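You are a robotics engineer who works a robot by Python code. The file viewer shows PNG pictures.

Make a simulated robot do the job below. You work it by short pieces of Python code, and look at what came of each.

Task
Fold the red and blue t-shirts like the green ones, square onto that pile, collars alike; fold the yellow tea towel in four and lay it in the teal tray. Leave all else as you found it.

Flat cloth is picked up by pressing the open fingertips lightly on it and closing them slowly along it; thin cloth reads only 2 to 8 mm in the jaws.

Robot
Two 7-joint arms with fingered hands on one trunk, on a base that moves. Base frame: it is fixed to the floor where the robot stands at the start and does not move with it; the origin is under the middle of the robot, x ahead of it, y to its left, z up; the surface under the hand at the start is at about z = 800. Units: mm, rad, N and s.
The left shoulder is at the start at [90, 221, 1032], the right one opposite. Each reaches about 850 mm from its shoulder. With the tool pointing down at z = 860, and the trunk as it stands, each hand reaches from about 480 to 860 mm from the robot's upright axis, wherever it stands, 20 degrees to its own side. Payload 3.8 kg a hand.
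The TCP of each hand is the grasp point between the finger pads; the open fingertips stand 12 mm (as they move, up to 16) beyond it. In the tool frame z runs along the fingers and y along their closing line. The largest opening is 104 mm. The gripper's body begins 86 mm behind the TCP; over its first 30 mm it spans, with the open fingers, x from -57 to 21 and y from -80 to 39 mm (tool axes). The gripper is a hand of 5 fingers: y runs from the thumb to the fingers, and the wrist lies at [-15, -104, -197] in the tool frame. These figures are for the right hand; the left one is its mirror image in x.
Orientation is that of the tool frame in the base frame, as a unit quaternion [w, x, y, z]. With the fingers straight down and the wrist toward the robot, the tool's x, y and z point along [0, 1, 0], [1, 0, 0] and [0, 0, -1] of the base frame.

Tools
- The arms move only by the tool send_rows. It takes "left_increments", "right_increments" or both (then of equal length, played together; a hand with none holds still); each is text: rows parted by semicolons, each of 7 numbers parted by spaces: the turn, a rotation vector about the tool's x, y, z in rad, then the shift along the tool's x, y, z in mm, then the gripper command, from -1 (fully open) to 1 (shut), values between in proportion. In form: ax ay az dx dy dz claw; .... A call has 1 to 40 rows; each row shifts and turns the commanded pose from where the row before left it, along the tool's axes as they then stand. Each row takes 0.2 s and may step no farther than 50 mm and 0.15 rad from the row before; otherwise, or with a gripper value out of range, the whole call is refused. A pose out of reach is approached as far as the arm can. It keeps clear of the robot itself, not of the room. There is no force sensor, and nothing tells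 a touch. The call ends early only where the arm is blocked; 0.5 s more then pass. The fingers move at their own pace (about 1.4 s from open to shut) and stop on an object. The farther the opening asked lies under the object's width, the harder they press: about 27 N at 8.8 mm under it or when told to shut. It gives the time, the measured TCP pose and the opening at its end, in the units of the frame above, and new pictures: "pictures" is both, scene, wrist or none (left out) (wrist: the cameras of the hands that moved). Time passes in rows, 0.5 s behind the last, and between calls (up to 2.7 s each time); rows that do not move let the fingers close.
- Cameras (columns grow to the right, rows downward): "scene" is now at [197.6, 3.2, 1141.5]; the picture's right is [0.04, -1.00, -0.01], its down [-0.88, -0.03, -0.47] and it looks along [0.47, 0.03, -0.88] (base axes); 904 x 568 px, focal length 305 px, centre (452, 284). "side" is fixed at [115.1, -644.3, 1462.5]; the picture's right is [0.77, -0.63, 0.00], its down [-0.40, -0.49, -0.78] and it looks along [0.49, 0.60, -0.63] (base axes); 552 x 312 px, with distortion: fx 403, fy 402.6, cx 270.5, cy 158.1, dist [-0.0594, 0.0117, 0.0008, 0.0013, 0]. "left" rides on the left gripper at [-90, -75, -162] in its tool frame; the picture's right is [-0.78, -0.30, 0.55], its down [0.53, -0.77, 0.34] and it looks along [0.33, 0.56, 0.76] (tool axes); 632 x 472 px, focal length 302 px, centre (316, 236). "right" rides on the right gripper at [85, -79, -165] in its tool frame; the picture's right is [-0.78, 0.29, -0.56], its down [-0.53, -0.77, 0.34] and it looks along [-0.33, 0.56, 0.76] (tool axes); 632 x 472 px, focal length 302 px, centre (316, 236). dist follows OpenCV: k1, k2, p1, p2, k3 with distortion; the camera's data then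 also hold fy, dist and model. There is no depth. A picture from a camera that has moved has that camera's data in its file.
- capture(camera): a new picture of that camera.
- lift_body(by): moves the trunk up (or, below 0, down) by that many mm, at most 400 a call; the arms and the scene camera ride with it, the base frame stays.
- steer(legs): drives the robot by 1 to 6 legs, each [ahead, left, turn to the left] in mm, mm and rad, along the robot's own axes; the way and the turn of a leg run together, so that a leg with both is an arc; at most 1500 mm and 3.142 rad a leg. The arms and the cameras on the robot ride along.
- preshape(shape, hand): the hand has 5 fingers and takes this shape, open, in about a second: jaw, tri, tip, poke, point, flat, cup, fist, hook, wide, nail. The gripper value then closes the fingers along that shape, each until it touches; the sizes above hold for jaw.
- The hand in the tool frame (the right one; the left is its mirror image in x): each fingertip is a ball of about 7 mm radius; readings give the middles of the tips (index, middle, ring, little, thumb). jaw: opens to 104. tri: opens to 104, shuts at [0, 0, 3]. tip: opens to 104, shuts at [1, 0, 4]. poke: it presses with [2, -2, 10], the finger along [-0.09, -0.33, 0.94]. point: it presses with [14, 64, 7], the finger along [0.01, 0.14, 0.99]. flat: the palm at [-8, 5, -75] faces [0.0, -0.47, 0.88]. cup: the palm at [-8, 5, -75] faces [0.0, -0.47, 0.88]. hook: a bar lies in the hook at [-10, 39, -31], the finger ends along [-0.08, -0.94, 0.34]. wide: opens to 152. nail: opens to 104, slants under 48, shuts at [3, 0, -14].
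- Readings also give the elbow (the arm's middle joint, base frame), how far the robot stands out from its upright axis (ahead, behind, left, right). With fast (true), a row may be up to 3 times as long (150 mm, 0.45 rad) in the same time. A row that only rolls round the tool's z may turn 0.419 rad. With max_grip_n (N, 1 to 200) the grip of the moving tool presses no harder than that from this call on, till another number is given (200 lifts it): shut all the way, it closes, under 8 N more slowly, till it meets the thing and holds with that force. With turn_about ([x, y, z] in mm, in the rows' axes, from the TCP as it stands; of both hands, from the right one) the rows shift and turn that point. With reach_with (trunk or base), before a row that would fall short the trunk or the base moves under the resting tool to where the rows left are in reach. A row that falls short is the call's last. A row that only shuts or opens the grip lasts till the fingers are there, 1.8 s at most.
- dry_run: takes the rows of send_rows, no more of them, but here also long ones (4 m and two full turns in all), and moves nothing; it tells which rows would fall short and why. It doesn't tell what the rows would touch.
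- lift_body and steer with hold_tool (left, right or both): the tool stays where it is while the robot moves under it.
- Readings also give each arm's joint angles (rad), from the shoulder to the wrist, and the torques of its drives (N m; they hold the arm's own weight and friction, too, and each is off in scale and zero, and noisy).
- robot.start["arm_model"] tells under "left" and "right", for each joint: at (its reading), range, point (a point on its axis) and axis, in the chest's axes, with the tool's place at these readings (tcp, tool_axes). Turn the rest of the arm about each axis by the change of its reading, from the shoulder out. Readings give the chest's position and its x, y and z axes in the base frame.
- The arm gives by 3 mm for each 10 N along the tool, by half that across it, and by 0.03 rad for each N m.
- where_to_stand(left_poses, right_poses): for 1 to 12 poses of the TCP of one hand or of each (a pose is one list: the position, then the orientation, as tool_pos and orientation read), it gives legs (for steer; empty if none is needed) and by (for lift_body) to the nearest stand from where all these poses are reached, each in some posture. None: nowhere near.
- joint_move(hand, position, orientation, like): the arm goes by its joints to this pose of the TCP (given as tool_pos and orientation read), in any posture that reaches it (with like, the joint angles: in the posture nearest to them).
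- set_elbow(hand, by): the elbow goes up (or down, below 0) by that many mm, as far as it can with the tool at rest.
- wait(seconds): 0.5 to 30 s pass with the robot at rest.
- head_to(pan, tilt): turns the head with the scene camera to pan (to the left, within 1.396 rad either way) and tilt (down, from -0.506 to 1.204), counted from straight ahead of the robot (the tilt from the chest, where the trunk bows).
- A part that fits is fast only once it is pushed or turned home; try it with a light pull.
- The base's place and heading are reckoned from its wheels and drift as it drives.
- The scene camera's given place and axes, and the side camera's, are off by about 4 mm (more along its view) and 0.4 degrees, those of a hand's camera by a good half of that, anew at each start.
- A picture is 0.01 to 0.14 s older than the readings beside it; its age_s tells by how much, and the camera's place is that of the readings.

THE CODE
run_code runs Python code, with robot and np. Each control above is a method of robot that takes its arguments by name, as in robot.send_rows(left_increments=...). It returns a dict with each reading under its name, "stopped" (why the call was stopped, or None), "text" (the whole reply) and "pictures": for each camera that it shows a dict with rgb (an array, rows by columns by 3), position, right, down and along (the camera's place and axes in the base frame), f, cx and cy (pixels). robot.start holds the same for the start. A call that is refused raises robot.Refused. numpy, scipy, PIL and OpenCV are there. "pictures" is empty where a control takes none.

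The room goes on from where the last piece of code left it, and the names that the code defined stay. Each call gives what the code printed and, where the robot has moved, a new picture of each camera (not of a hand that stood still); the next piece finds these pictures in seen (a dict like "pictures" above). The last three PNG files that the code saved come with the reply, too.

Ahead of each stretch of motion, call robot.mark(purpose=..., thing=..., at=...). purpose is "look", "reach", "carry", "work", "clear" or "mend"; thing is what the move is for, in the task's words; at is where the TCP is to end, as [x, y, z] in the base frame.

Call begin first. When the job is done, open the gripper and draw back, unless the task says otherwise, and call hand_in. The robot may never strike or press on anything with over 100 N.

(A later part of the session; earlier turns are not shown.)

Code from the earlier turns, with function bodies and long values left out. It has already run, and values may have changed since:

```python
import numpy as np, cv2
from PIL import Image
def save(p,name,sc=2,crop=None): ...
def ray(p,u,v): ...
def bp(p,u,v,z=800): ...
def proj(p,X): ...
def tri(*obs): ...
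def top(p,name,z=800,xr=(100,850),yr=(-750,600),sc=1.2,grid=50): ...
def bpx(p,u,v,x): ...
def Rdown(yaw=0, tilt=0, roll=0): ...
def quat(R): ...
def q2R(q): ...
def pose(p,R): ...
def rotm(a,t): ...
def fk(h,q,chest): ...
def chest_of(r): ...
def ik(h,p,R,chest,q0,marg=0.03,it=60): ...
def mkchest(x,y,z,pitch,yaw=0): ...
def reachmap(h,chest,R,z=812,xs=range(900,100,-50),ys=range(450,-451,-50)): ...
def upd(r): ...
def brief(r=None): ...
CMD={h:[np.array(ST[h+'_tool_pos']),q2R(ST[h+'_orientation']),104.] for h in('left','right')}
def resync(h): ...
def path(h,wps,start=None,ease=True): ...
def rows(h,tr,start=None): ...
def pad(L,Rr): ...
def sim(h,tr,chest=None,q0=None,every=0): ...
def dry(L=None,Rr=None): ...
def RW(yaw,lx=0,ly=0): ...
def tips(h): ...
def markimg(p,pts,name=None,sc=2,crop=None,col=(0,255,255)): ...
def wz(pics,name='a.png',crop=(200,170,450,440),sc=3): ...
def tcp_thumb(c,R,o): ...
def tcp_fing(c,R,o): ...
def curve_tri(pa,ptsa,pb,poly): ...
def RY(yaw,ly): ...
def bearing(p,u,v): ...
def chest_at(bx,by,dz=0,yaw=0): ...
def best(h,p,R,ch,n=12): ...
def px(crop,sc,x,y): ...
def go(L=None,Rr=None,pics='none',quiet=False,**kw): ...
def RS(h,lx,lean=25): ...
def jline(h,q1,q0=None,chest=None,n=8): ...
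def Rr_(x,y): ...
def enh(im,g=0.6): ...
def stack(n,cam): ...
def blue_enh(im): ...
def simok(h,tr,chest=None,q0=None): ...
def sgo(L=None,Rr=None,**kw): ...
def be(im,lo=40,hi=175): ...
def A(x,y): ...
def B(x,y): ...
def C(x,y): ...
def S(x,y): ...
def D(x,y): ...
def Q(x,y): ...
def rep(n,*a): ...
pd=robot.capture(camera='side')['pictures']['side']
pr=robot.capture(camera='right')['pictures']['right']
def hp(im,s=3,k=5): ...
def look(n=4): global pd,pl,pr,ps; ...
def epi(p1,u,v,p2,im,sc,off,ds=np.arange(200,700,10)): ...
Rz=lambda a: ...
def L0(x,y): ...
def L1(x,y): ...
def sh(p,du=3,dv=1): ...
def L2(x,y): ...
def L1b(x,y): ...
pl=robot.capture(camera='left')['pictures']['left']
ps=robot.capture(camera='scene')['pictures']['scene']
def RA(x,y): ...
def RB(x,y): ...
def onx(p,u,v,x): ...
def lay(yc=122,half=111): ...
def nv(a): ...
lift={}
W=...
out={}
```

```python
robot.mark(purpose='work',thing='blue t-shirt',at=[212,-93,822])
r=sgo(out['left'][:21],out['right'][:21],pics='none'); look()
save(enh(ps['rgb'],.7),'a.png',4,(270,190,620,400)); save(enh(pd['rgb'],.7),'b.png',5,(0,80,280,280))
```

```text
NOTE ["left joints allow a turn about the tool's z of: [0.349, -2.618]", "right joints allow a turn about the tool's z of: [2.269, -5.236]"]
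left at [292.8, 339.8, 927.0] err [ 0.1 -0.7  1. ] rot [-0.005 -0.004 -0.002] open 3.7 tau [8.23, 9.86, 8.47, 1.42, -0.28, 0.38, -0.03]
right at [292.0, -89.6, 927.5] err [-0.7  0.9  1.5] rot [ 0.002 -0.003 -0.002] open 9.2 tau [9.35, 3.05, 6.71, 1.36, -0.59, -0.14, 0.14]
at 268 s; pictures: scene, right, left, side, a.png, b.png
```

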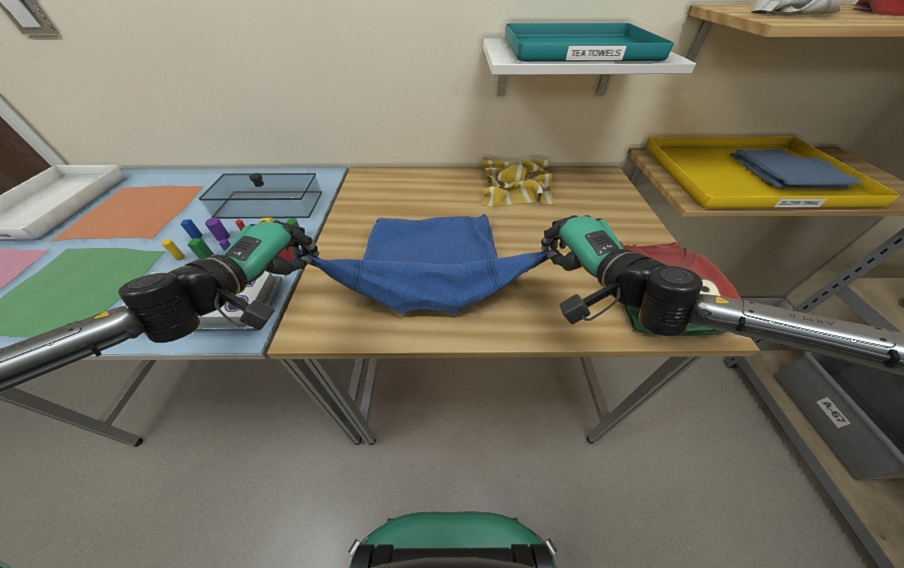

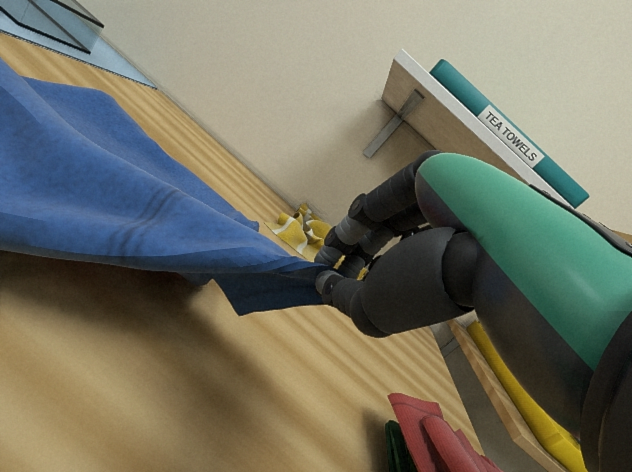

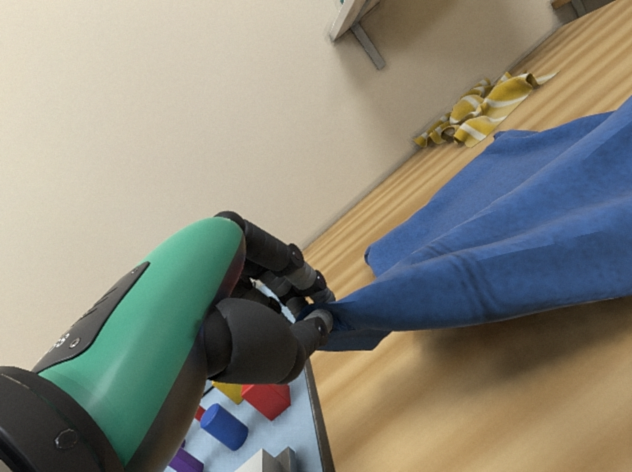

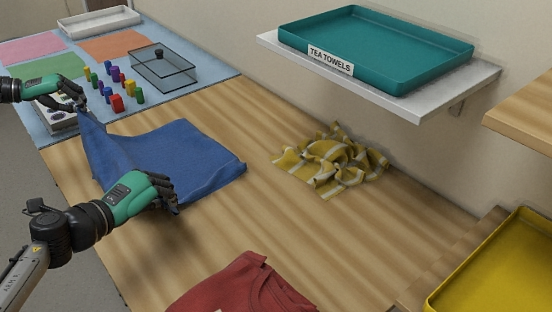

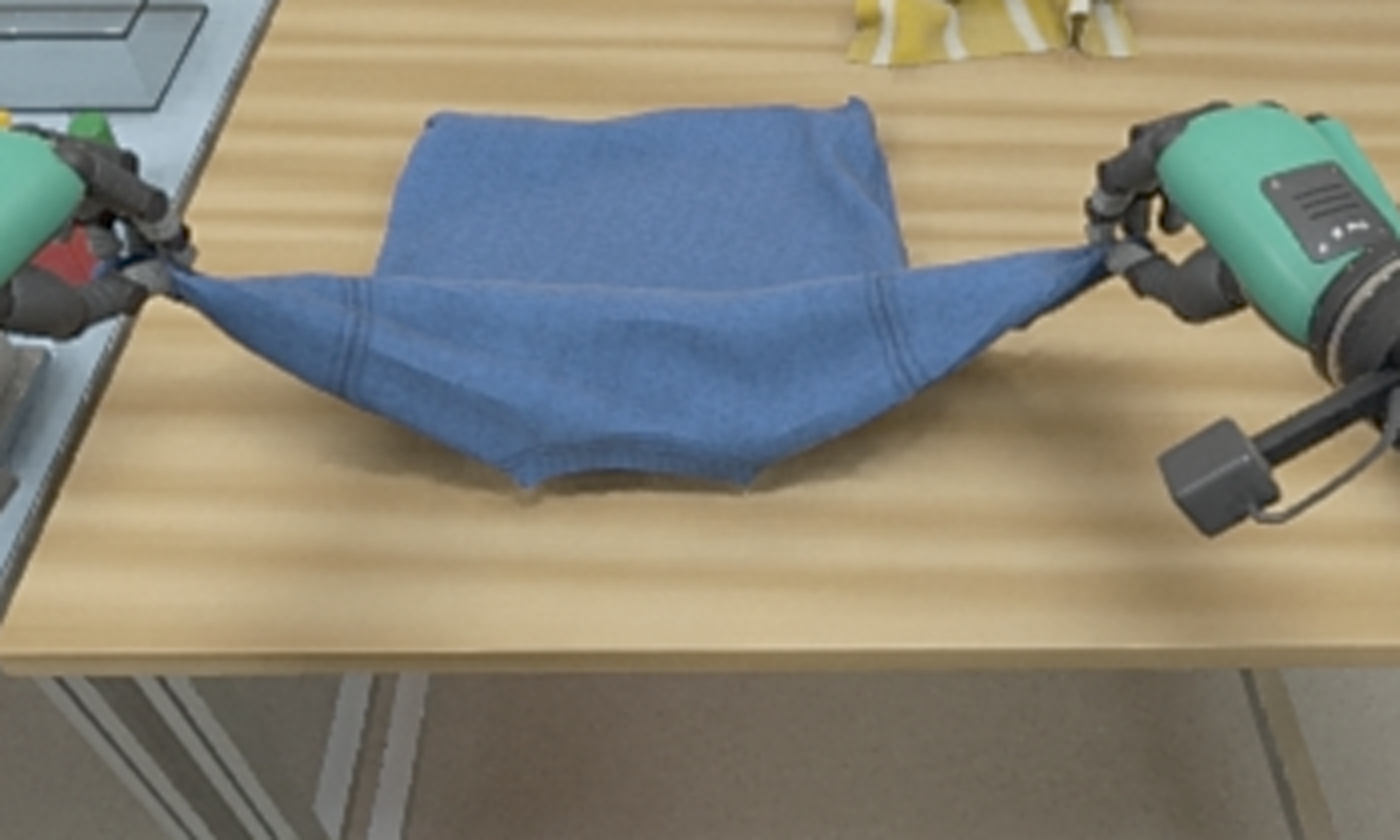

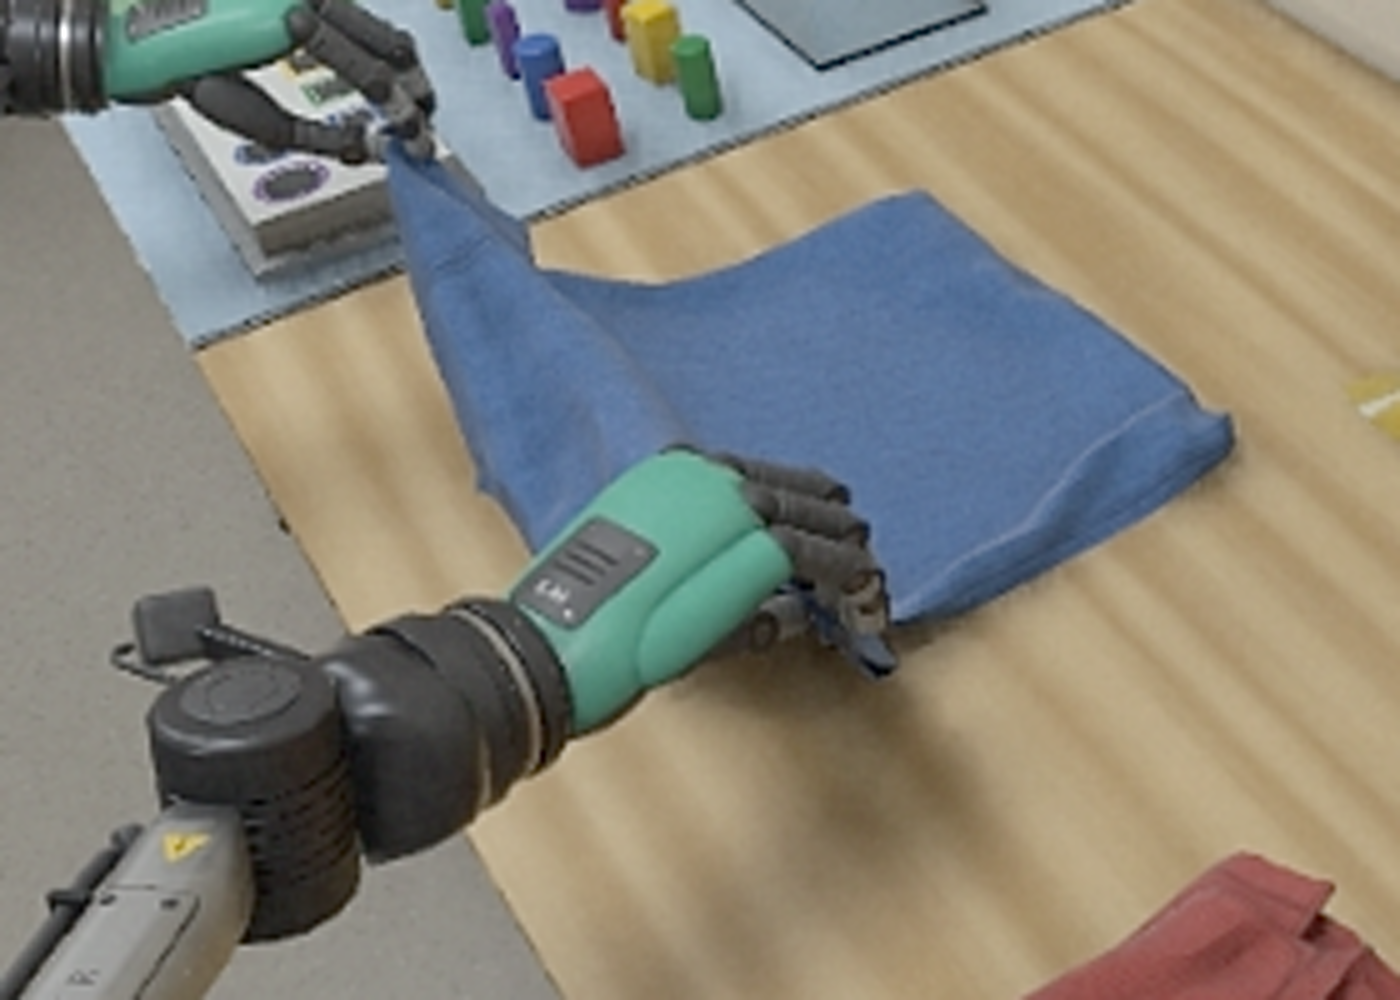

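```python
print(tri((ps,270+525/4-.5,190+488/4-.5),(pd,481/5-.5,80+490/5-.5)))
print([bp(ps,270+x/4-.5,190+y/4-.5,805).round() for x,y in ((435,115),(855,100),(600,122))])
```

```text
(array([245. , 182.8, 819.9]), [array([0.2, 0.5]), array([ 0.1, -0.4])])
[array([570., 282., 805.]), array([587.,  -3., 805.]), array([562., 170., 805.])]
at 268 s; pictures: none, as the robot has not moved
```

```python
W=[(4,(214,930),216,17,36,8),(3,(200,880),218,19,35,6),(4,(192,821),220,20,32,5)]
out={}
for h,sg in(('left',1),('right',-1)):
    out[h]=path(h,[(n,(x,125+sg*d,z),RW(-sg*yw,t,-sg*ly),0) for n,(x,z),d,yw,t,ly in W])
r=sgo(out['left'],out['right'],pics='none'); look()
Image.fromarray(enh(top(ps,None,808,(80,560),(-150,420),2.6,50),0.8)).save('a.png'); save(enh(pd['rgb'],.7),'b.png',5,(0,80,280,300))
```

```text
NOTE ["left joints allow a turn about the tool's z of: [0.349, -2.443]", "right joints allow a turn about the tool's z of: [2.094, -1.047]"]
left at [191.9, 345.4, 821.6] err [-0.1  0.4  0.6] rot [-0.001 -0.006 -0.007] open 3.7 tau [6.09, 11.15, 6.18, 1.63, -0.36, -0.39, -0.07]
right at [191.8, -93.7, 821.7] err [-0.2  1.3  0.7] rot [ 0.003  0.    -0.004] open 9.2 tau [6.94, 4.5, 5.38, 2.99, -0.66, -0.42, 0.12]
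at 272 s; pictures: scene, right, left, side, a.png, b.png
```

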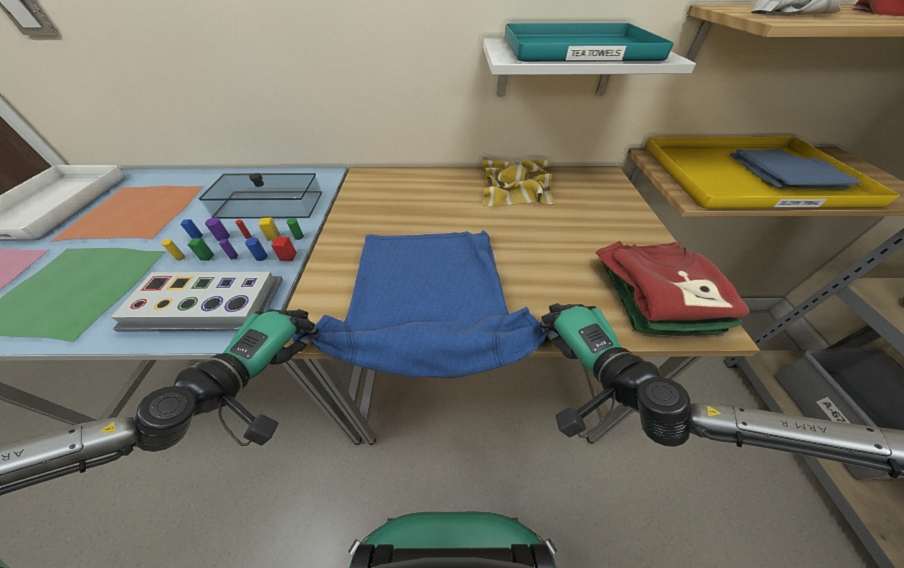

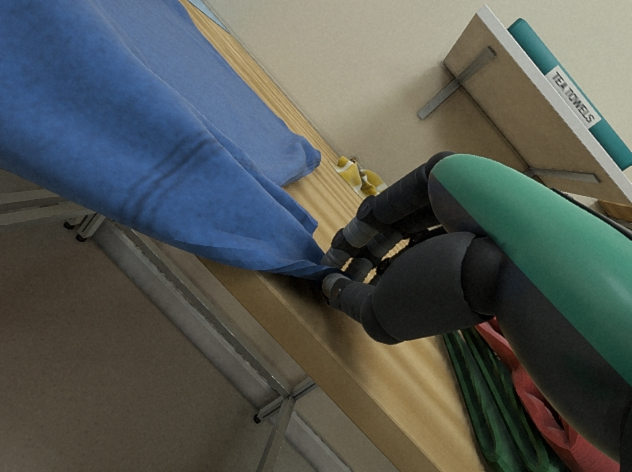

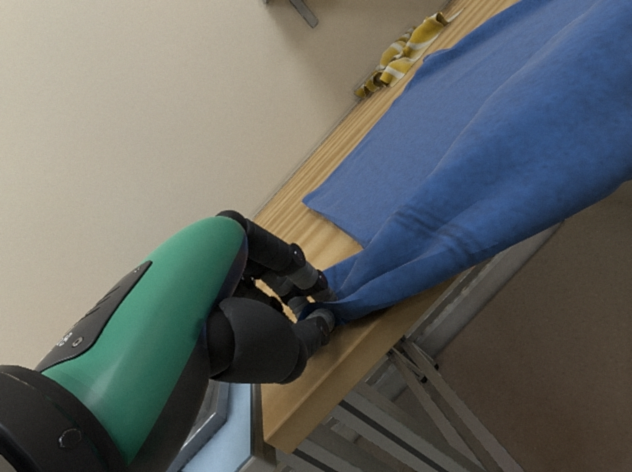

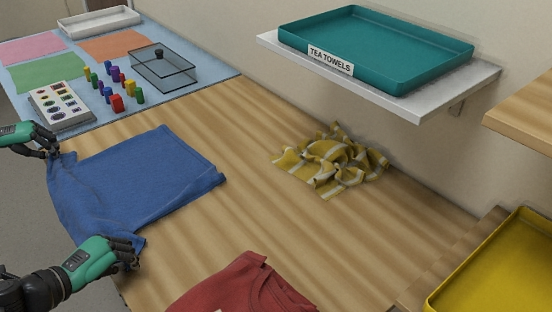

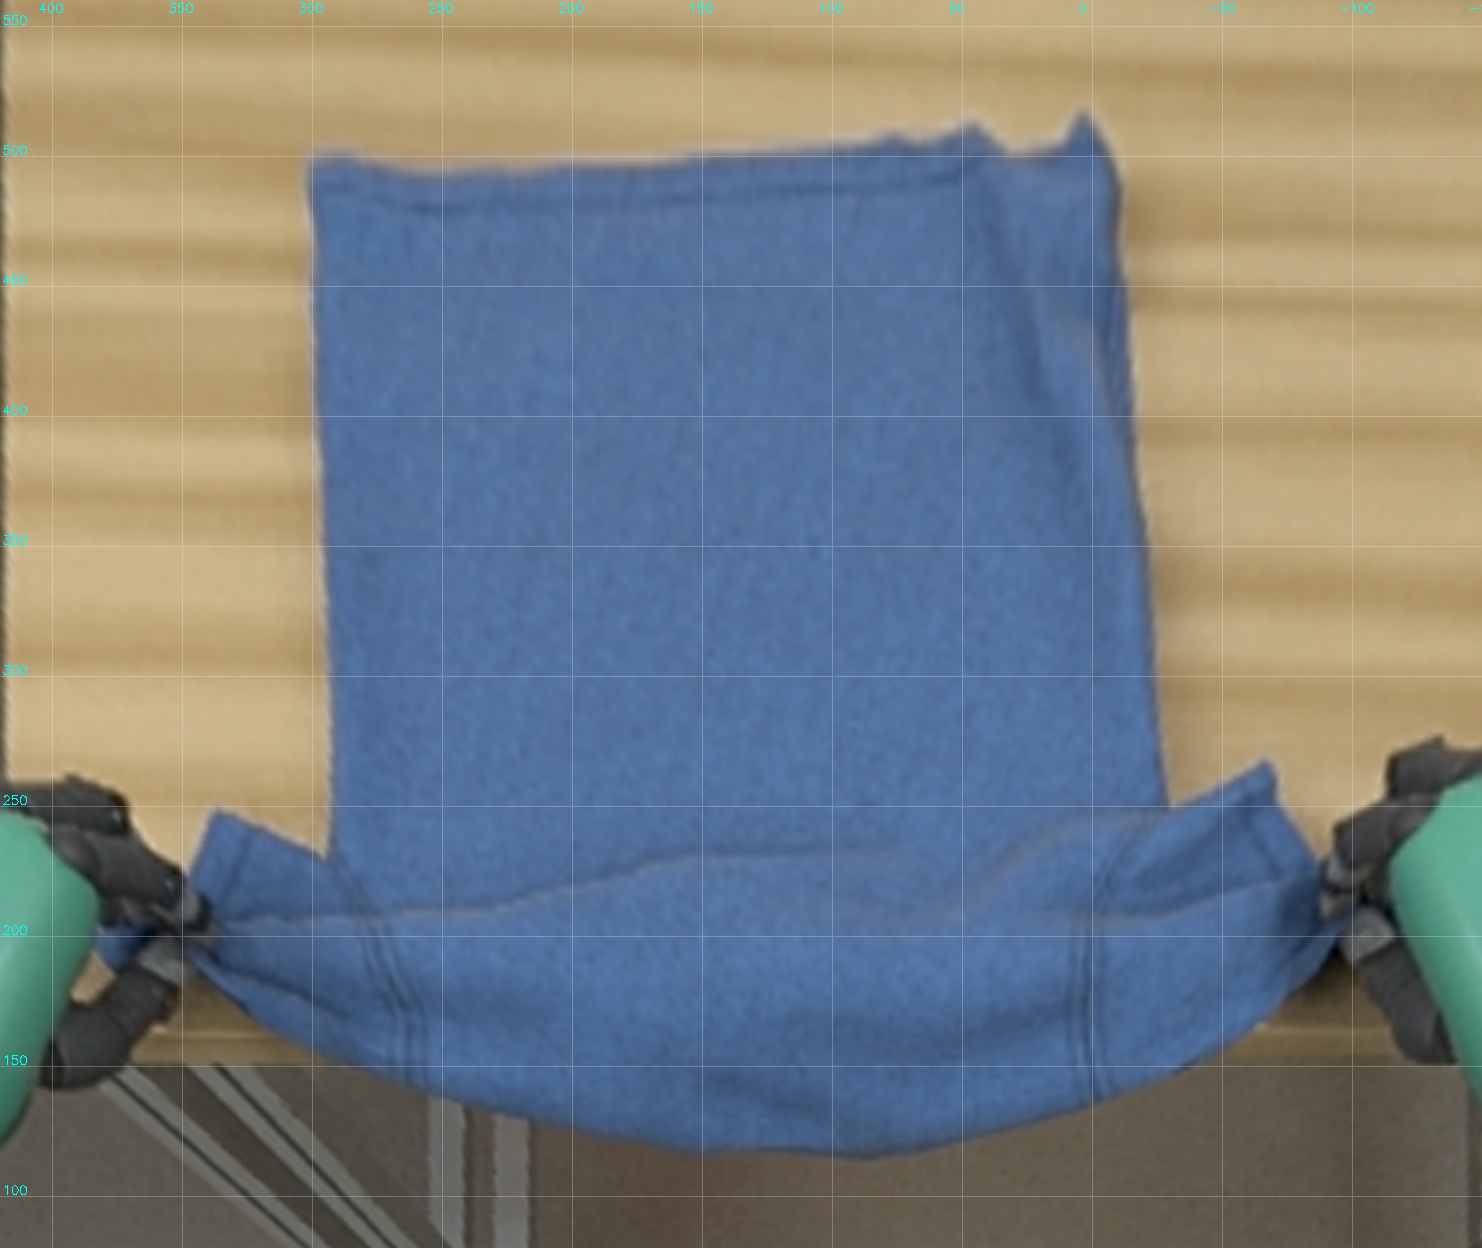

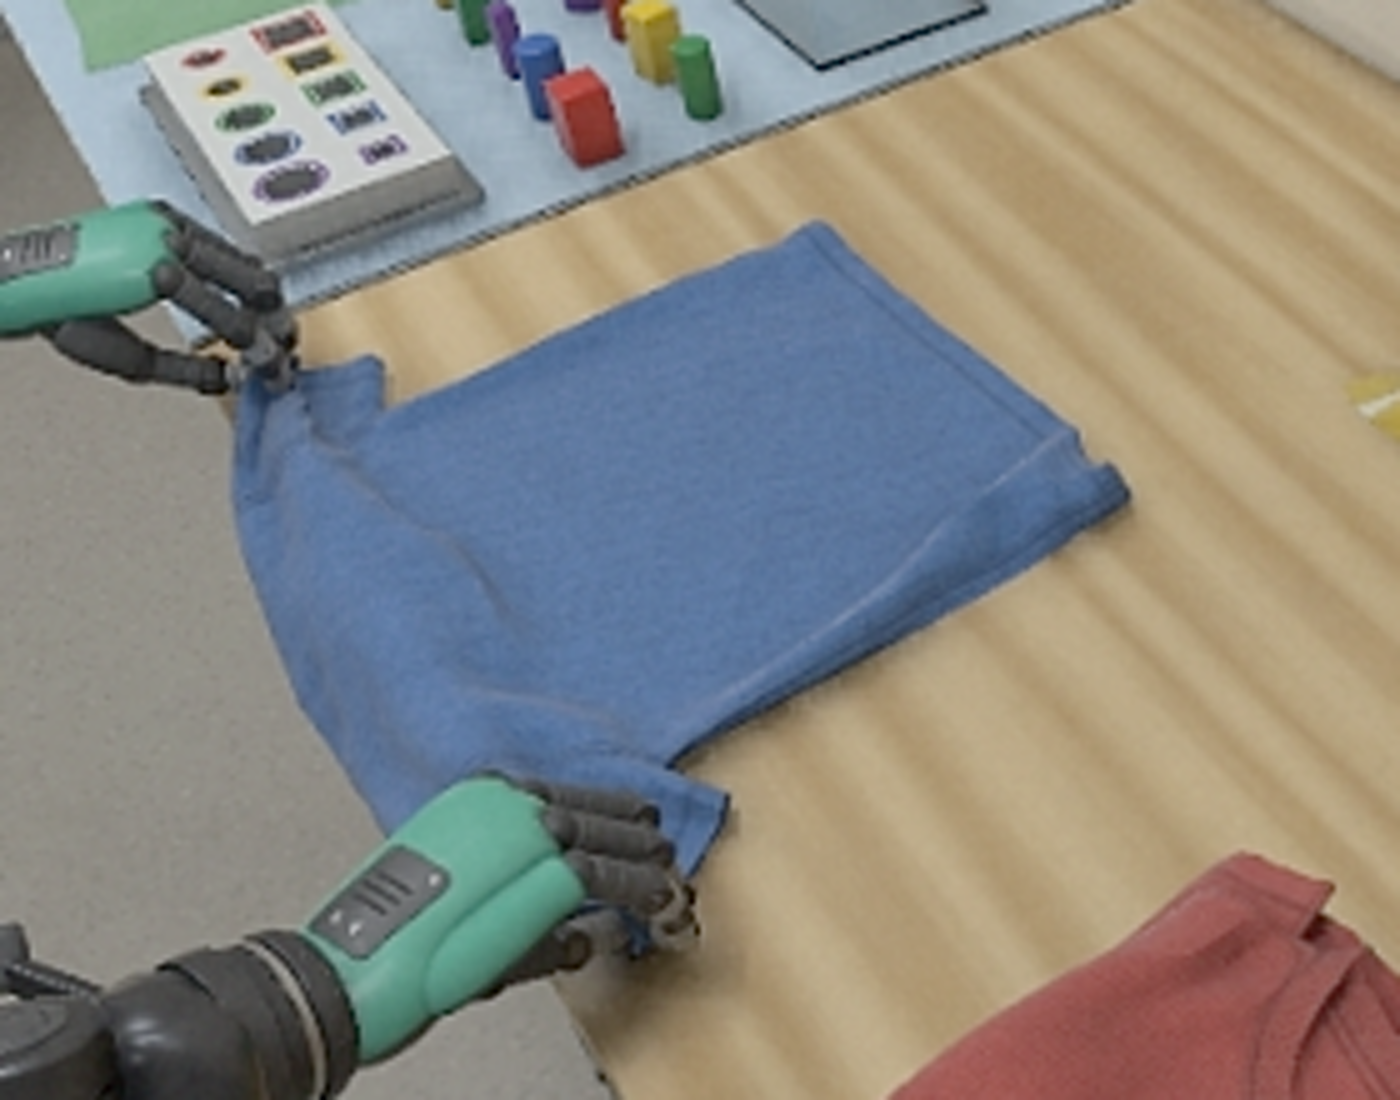

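```python
def RL_(yaw,lx,ly): return RW(yaw,lx,ly)
def test(bx,by,dz=0,lxf=15,lxn=0,verbose=False):
    ch=chest_at(bx,by,dz); res={}
    seqL=[(8,(485,300,860),RW(-90,lxf,-10),40),(3,(485,295,815),RW(-90,lxf,-10),0),(5,(570,300,822),RW(-90,lxf,-10),0),(6,(570,220,890),RW(-90,lxf,-10),0),(6,(570,140,825),RW(-90,lxf,-35),0),
          (8,(400,100,900),RW(-80,0,0),40),(8,(285,-90,815),RW(-60,lxn,0),0),(8,(285,45,950),RW(-90,lxn,10),0),(8,(285,185,835),RW(-120,lxn,33),0)]
    seqR=[(8,(490,-10,860),RW(90,lxf,10),40),(3,(490,0,815),RW(90,lxf,10),0),(5,(575,-25,822),RW(90,lxf,10),0),
          (8,(400,160,900),RW(80,0,0),40),(8,(285,355,815),RW(60,lxn,0),0),(8,(285,220,950),RW(90,lxn,-10),0),(8,(285,80,835),RW(120,lxn,-33),0),
          (8,(450,0,900),RW(90,lxf,10),40),(8,(575,-25,815),RW(90,lxf,10),0),(6,(575,45,890),RW(90,lxf,10),0),(6,(575,125,825),RW(90,lxf,35),0)]
    for h,seq in(('left',seqL),('right',seqR)):
        st=[CMD[h][0]+[bx+246,by-83,60],CMD[h][1],40]
        tr=path(h,seq,start=st); bad,q,ez=simok(h,tr,ch); res[h]=([b[0] for b in bad],round(ez))
        if verbose: sim(h,tr,ch,every=4)
    return res
for bx in (-40,-70,-100):
    for lxf in (10,20): print(bx,lxf,test(bx,133,0,lxf))
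```

```text
-40 10 {'left': ([], 1030), 'right': ([], 1064)}
-40 20 {'left': ([], 1027), 'right': ([], 1061)}
-70 10 {'left': ([26, 27, 28, 29, 30, 31, 32, 33, 34, 35, 36, 37, 38, 39, 40, 41, 42, 43, 44, 45, 46, 47, 48, 49, 50, 51, 52, 53, 54, 55, 56, 57, 58, 59], 1052), 'right': ([74, 75], 1057)}
-70 20 {'left': ([28, 29, 30, 31, 32, 33, 34, 35, 36, 37, 38, 39, 40, 41, 42, 43, 44, 45, 46, 47, 48, 49, 50, 51, 52, 53, 54, 55, 56, 57, 58, 59], 1047), 'right': ([75], 1053)}
-100 10 {'left': ([14, 15, 16, 17, 18, 20, 21, 23, 24, 25, 26, 27, 28, 29, 30, 31, 32, 33, 34, 35, 36, 37, 38, 39, 40, 41, 42, 43, 44, 45, 46, 47, 48, 49, 50, 51, 52, 53, 54, 55, 56, 57, 58, 59], 1049), 'right': ([14, 15, 16, 17, 18, 19, 20, 21, 22, 23, 24, 25, 26, 27, 28, 29, 30, 31, 32, 33, 34, 35, 36, 37, 38, 39, 40, 41, 42, 43, 44, 45, 46, 47, 48, 49, 50, 51, 52, 53, 54, 55, 56, 57, 58, 59, 60, 61, 62, 63, 64, 65, 66, 67, 68, 69, 70, 71, 72, 73, 74, 75], 1037)}
-100 20 {'left': ([25, 26, 27, 28, 29, 30, 31, 32, 33, 34, 35, 36, 37, 38, 39, 40, 41, 42, 43, 44, 45, 46, 47, 48, 49, 50, 51, 52, 53, 54, 55, 56, 57, 58, 59], 1046), 'right': ([73, 74, 75], 1053)}
at 272 s; pictures: none, as the robot has not moved
```

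```python
out={}
for h,sg,tgt in(('left',1,(486,298)),('right',-1,(492,-6))):
    p,R,_=CMD[h]; c=p+R@np.array([0,-8,2.7]); c[2]=814; n=nv(-sg*25)
    Rf=RW(-sg*90,15,-sg*10)
    out[h]=path(h,[(3,tcp_thumb(c,R,40),R,40),(3,tcp_thumb(c-np.r_[26*n,-3],R,46),R,46),(3,tcp_thumb(c-np.r_[28*n,-45],R,46)+[15,0,0],RW(-sg*32,28,-sg*6),46),(9,(tgt[0]-206,tgt[1]-50,880),Rf,42)])
    sim(h,out[h],every=6); print(rows(h,out[h])[1])
dry(out['left'],out['right'])
```

```text
0 [201. 341. 825.] [ 0.11  1.47 -0.77  2.19 -0.81 -0.5   1.9 ] elb [-183.  593. 1120.] wr [ 20. 408. 938.]
6 [188. 349. 847.] [ 0.1   1.63 -0.75  2.26 -0.86 -0.47  2.01] elb [-182.  597. 1165.] wr [ 14. 423. 966.]
12 [228. 327. 879.] [ 0.12  1.34 -0.31  2.02 -1.3   0.48  2.11] elb [-175.  587. 1094.] wr [ 118.  454. 1027.]
left sim bad [] min elbow z 1015 q end [ 0.77  0.82 -0.64  1.61 -1.47  1.2   1.84]
[np.float64(22.63909805281325), np.float64(0.11179348889948683)]
0 [201. -91. 825.] [ 1.03  1.29 -1.72  2.25 -0.61 -0.77  1.73] elb [-120. -410. 1098.] wr [  20. -158.  939.]
6 [188. -99. 847.] [ 1.07  1.4  -1.71  2.33 -0.54 -0.67  1.64] elb [-141. -420. 1120.] wr [  14. -173.  966.]
12 [229. -90. 879.] [ 2.13  1.23 -2.52  2.1   1.26 -0.03 -0.13] elb [ -90. -407. 1196.] wr [ 120. -217. 1027.]
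right sim bad [] min elbow z 1098 q end [ 2.01  0.81 -2.36  1.59 -0.26  0.59  1.29]
[np.float64(20.10899773953896), np.float64(0.11179348889948684)]
left 18 max step [22.639  0.112]
right 18 max step [20.109  0.112]
every row is in reach
left fingertips at the last pose, as now bent (base frame): [[273.0, 238.0, 877.0], [291.0, 240.0, 882.0], [305.0, 244.0, 889.0], [317.0, 244.0, 904.0], [280.0, 252.0, 879.0]]
right fingertips at the last pose, as now bent (base frame): [[280.0, -45.0, 879.0], [296.0, -45.0, 884.0], [311.0, -48.0, 890.0], [322.0, -48.0, 905.0], [285.0, -59.0, 881.0]]
at 272 s; pictures: scene, side
```

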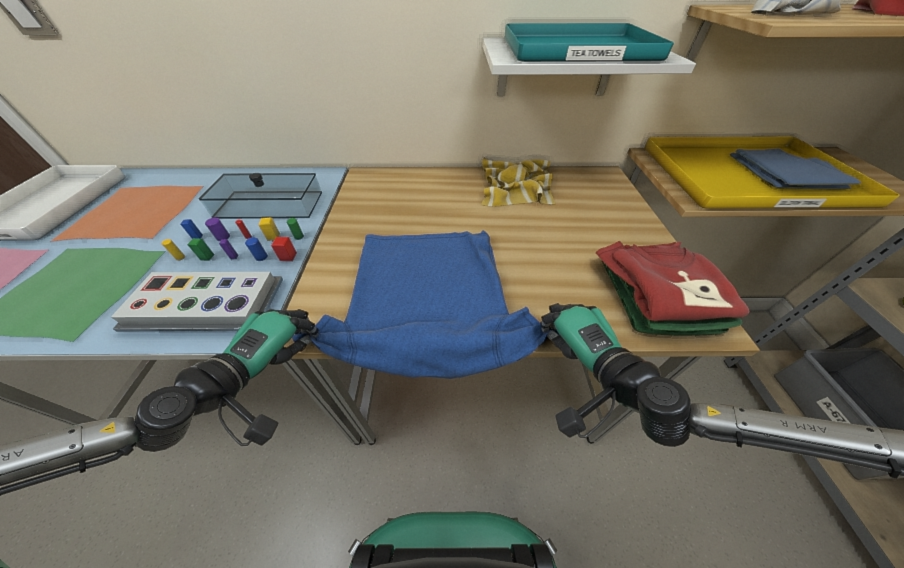

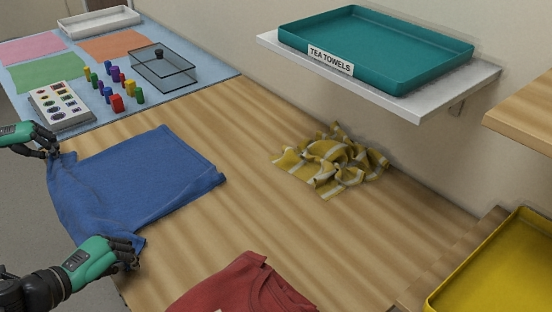

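```python
robot.mark(purpose='reach',thing='blue t-shirt',at=[492,-6,815])
r=sgo(out['left'],out['right'],pics='none')
r=robot.steer(legs=[[204,50,0]]); brief(r); resync('left'); resync('right')
r=robot.head_to(pan=0.0,tilt=0.98); upd(r); look()
Image.fromarray(enh(top(ps,None,806,(100,600),(-150,420),2.6,50),0.8)).save('a.png')
```

```text
NOTE ["left joints allow a turn about the tool's z of: [5.411, -0.873]", "right joints allow a turn about the tool's z of: [0.524, -2.269]"]
left at [279.0, 247.8, 881.0] err [-1.  -0.2  1. ] rot [-0.003  0.    -0.002] open 41.4 tau [11.82, 6.08, 7.34, 2.81, 0.76, -0.46, 0.1]
right at [285.4, -55.1, 882.1] err [-0.6  0.9  2.1] rot [ 0.003 -0.008  0.001] open 41.4 tau [12.16, 3.41, 6.96, 1.59, 0.54, 0.38, 0.21]
t 280.1 stopped None base [-46.4, 134.5, 0.007] chest [-42.6, 134.0, 1173.0] [0.9931, 0.0044, -0.1174]
left [479.1, 300.6, 881.3] [0.087, 0.987, -0.009, 0.131] open 41.4 elb [144.9, 563.0, 1022.9] q [0.805, 0.85, -0.688, 1.613, -1.435, 1.168, 1.834] tau [12.13, 5.91, 7.39, 2.71, 0.68, -0.44, 0.11]
right [486.6, -1.9, 881.5] [0.132, -0.014, 0.987, 0.088] open 41.4 elb [175.0, -307.1, 1088.8] q [1.216, 0.951, -1.267, 1.604, 1.979, -0.901, -1.335] tau [11.97, 3.34, 7.31, 1.51, 0.59, 0.42, 0.18]
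at 281 s; pictures: scene, right, left, side, a.png
```

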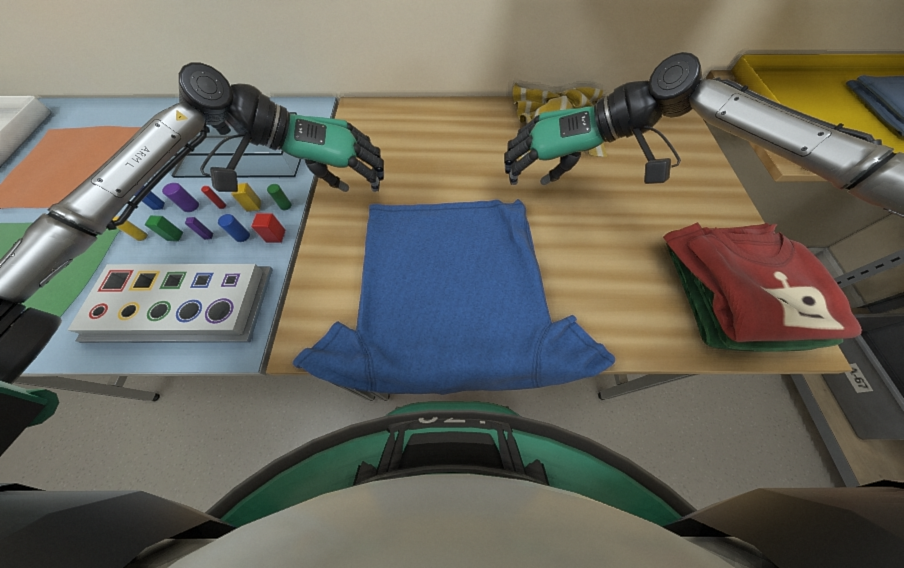

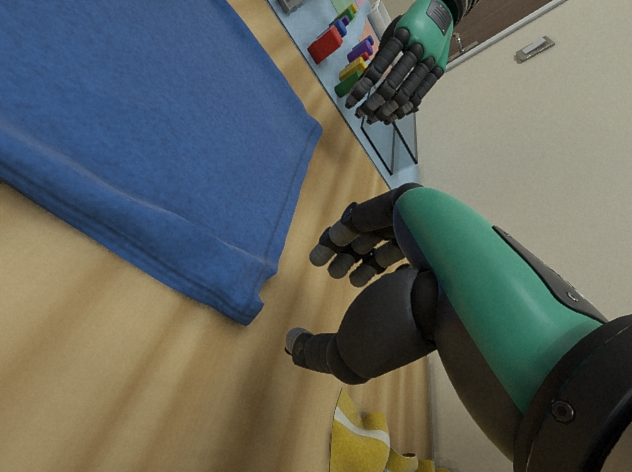

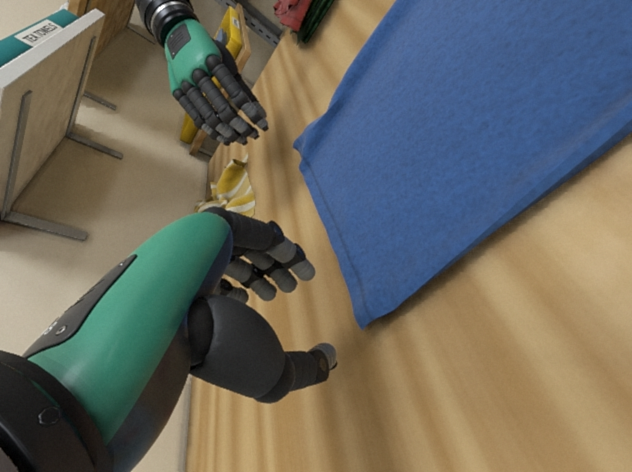

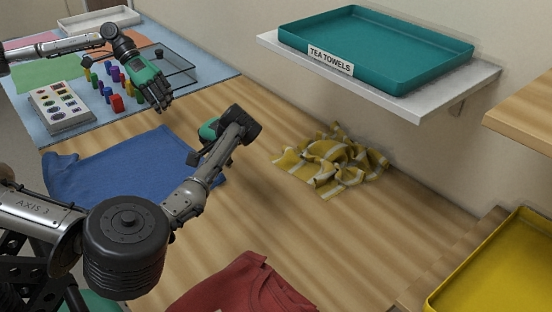

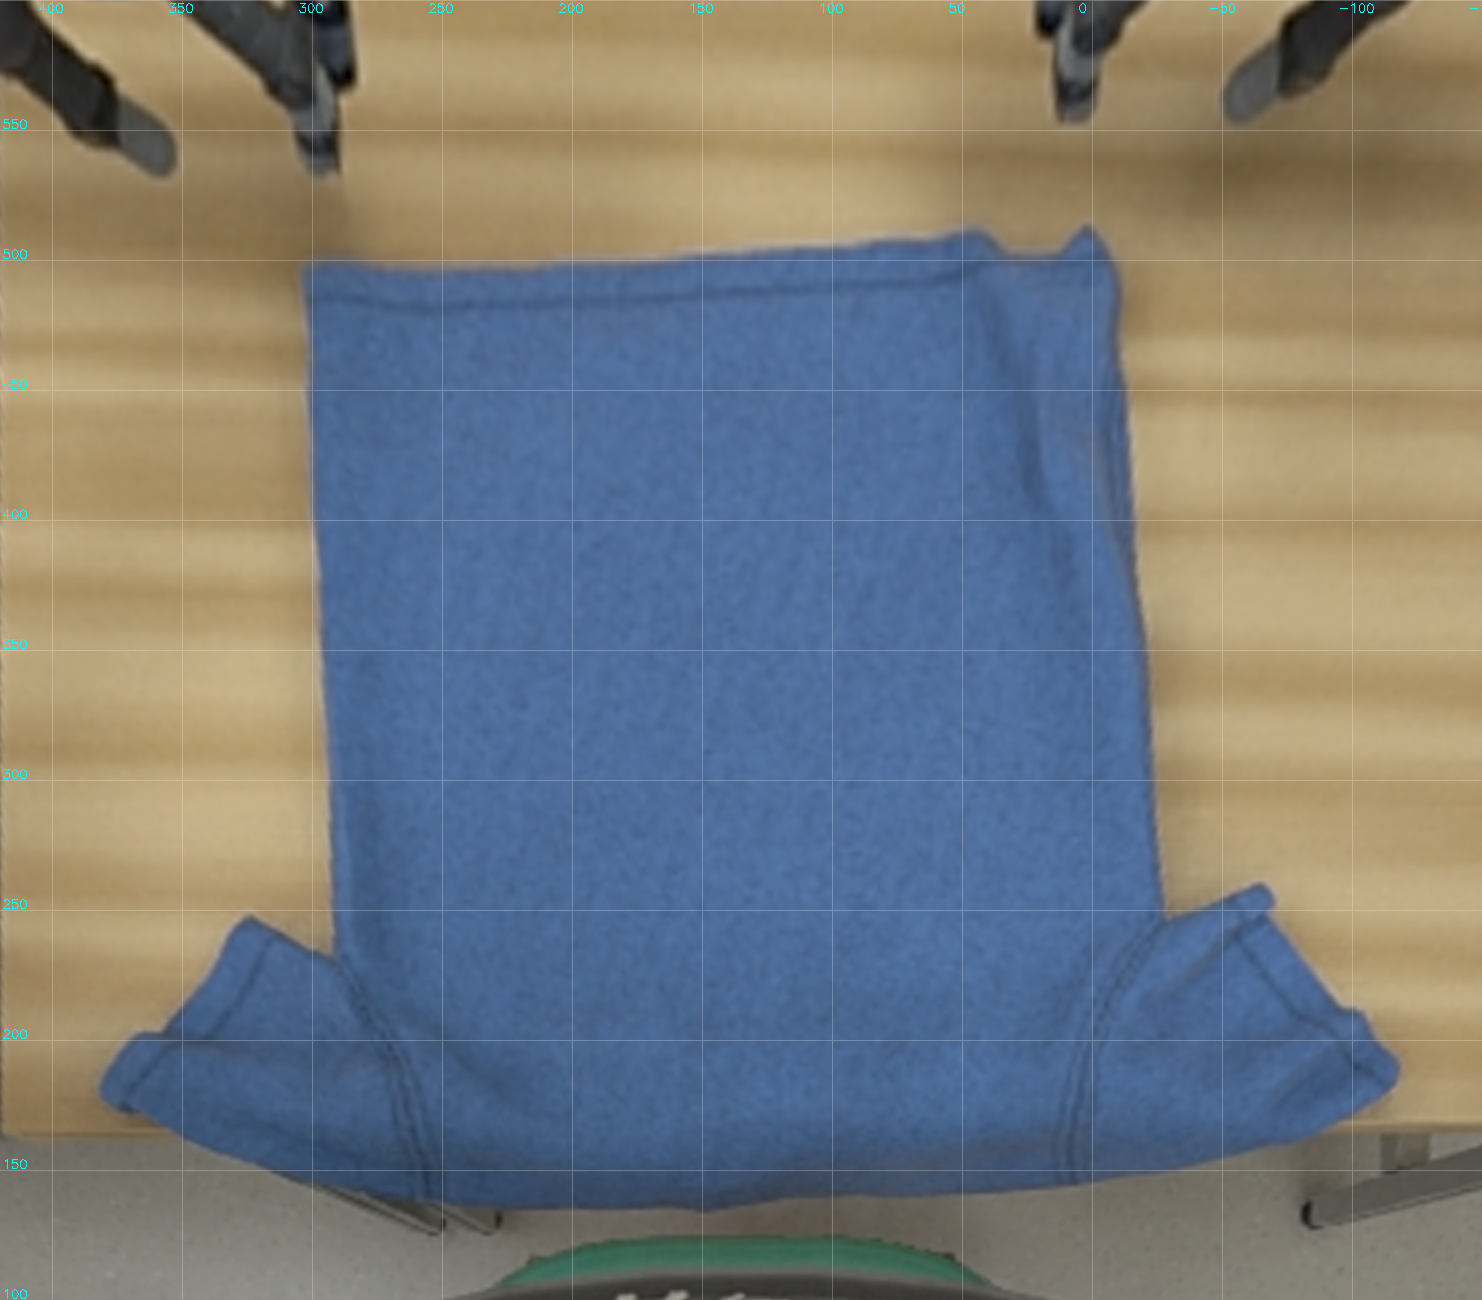

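```python
def scoop(h,E,n,R,o0=42,out=15,inn=9,z=809.5,pre=4,start=None):
    E=np.array(E,float); tr=path(h,[(pre,tcp_thumb(np.r_[E-out*n,z+0.5],R,o0),R,o0)],start=start)
    for k,f in enumerate([.9,.78,.64,.5,.36,.22,.1,0]):
        tr.append([tcp_thumb(np.r_[E+(-out+(out+inn)*(k+1)/8)*n,z],R,o0*f),R,o0*f])
    return tr+[tr[-1]]*2
L=scoop('left',(476,302),nv(-90),RW(-90,14,-16)); Rr=scoop('right',(481,-12),nv(90),RW(90,14,16))
r=sgo(L,Rr,pics='none',max_grip_n=14); look()
Image.fromarray(enh(np.hstack([markimg(pl,[],None,3,(180,170,480,460)),markimg(pr,[],None,3,(150,170,450,460))]),.7)).save('a.png')
print(tips('left').round(),tips('right').round())
```

```text
NOTE ["left joints allow a turn about the tool's z of: [4.189, -0.873]", "right joints allow a turn about the tool's z of: [0.524, -2.094]"]
left at [475.4, 287.1, 816.5] err [0.5 0.6 2.5] rot [ 0.     0.001 -0.   ] open 7.0 tau [10.14, 5.89, 5.12, 2.03, 0.32, 0.11, -0.01]
right at [479.9, 3.3, 813.7] err [ 0.  -0.2 -0.3] rot [ 0.002  0.002 -0.001] open 8.9 tau [12.12, 4.45, 6.69, 1.99, 0.69, 0.13, 0.16]
[[469. 276. 813.]
 [486. 278. 820.]
 [501. 282. 824.]
 [514. 283. 840.]
 [474. 289. 815.]] [[475.  14. 810.]
 [490.  14. 817.]
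 [505.  10. 823.]
 [518.  10. 838.]
 [480.   2. 813.]]
at 286 s; pictures: scene, right, left, side, a.png
```

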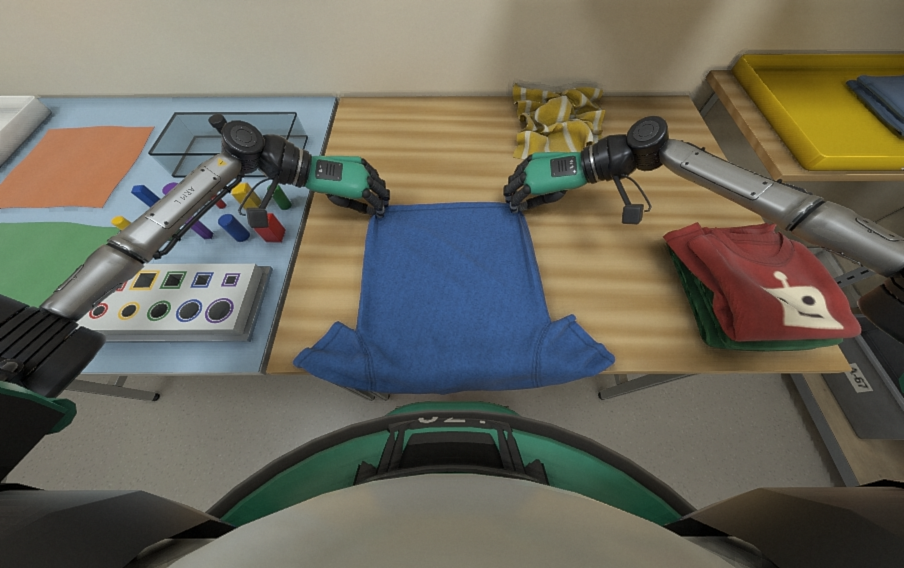

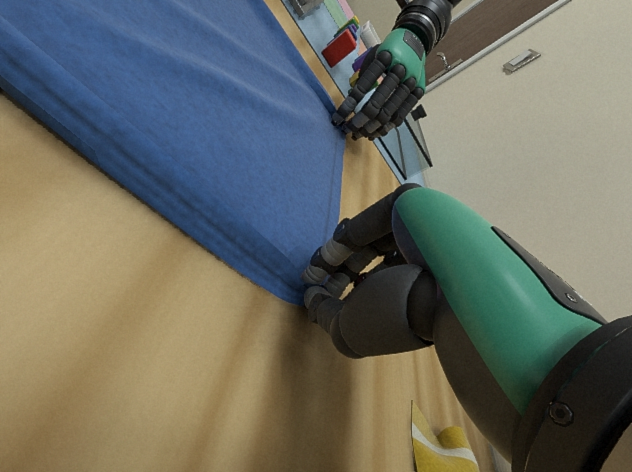

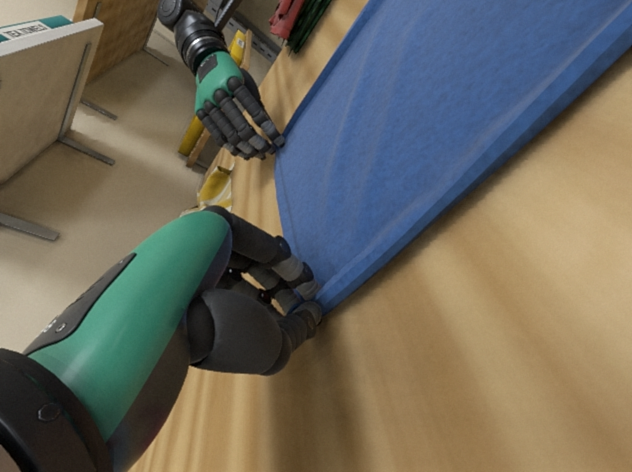

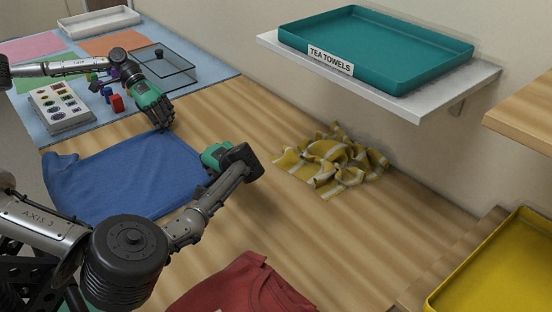

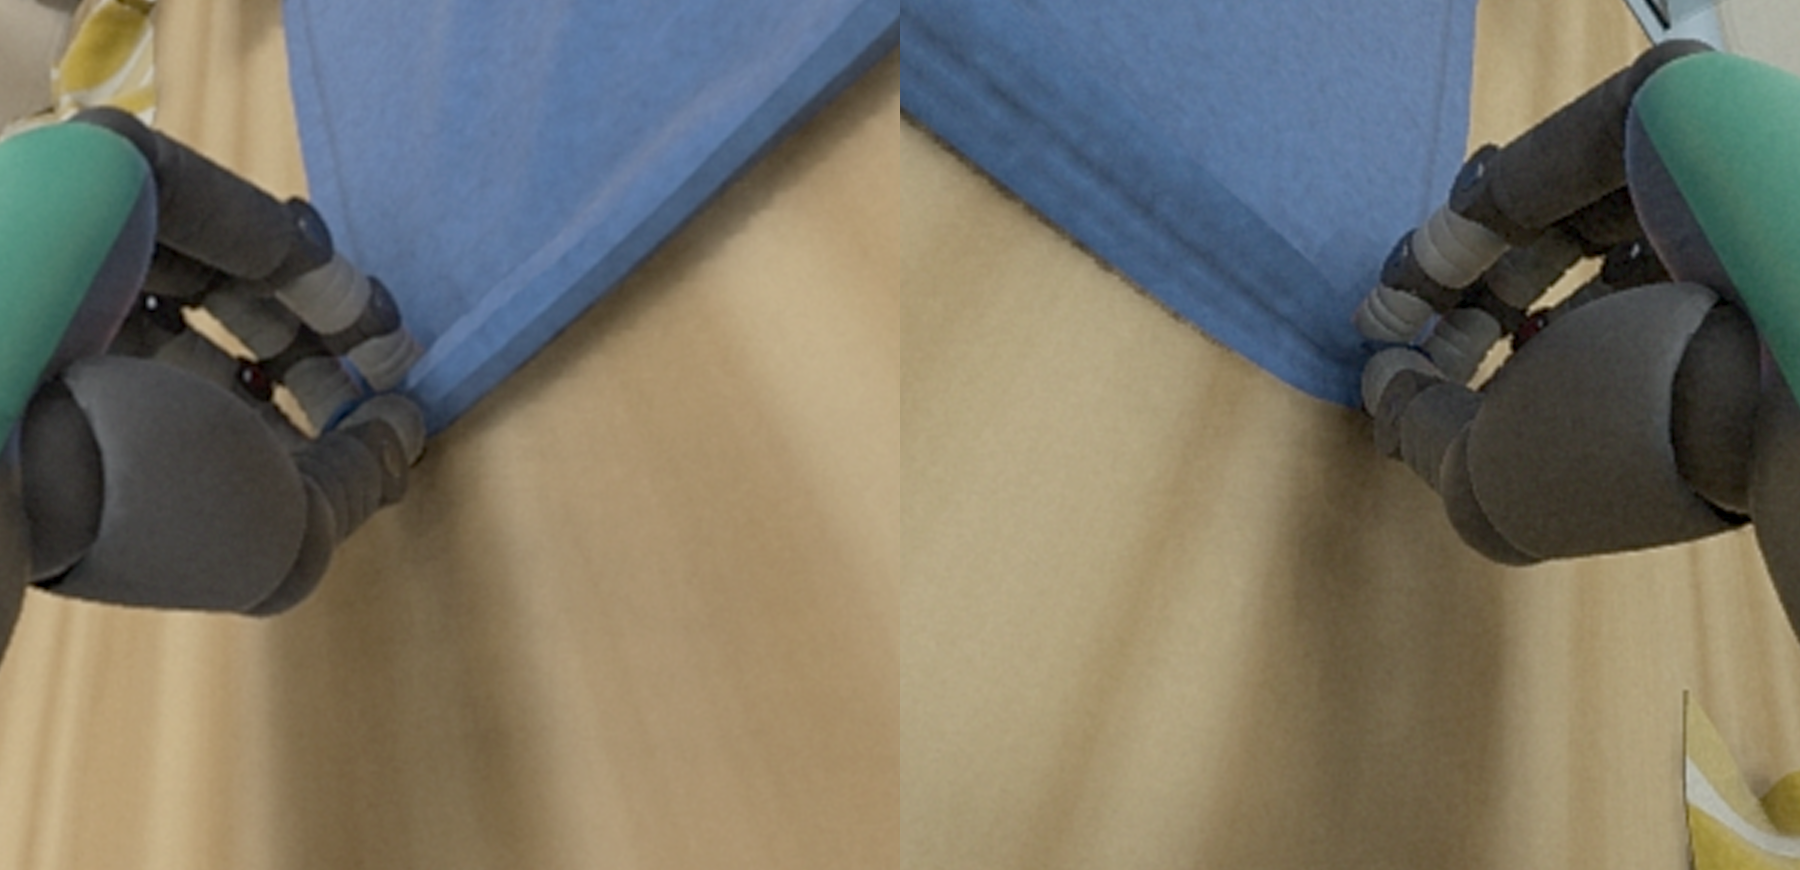

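```python
robot.mark(purpose='work',thing='blue t-shirt',at=[538,-9,819])
L=path('left',[(7,(541,276,820),RW(-90,16,-14),0)]); Rr=path('right',[(7,(539,-9,819),RW(90,16,14),0)])
r=sgo(L,Rr,pics='none'); look()
Image.fromarray(enh(top(ps,None,806,(100,600),(-150,420),2.6,50),0.8)).save('a.png')
```

```text
NOTE ["left joints allow a turn about the tool's z of: [6.283, -1.396]", "right joints allow a turn about the tool's z of: [0.698, -1.745]"]
left at [541.4, 276.2, 819.5] err [ 0.4  0.2 -0.5] rot [-0.005  0.003  0.001] open 4.1 tau [15.19, 4.01, 6.39, 2.78, 0.81, -0.02, 0.0]
right at [539.8, -8.5, 819.2] err [0.8 0.5 0.2] rot [0.002 0.004 0.003] open 8.5 tau [13.58, 3.82, 6.42, 1.89, 0.68, 0.2, 0.2]
at 288 s; pictures: scene, right, left, side, a.png
```

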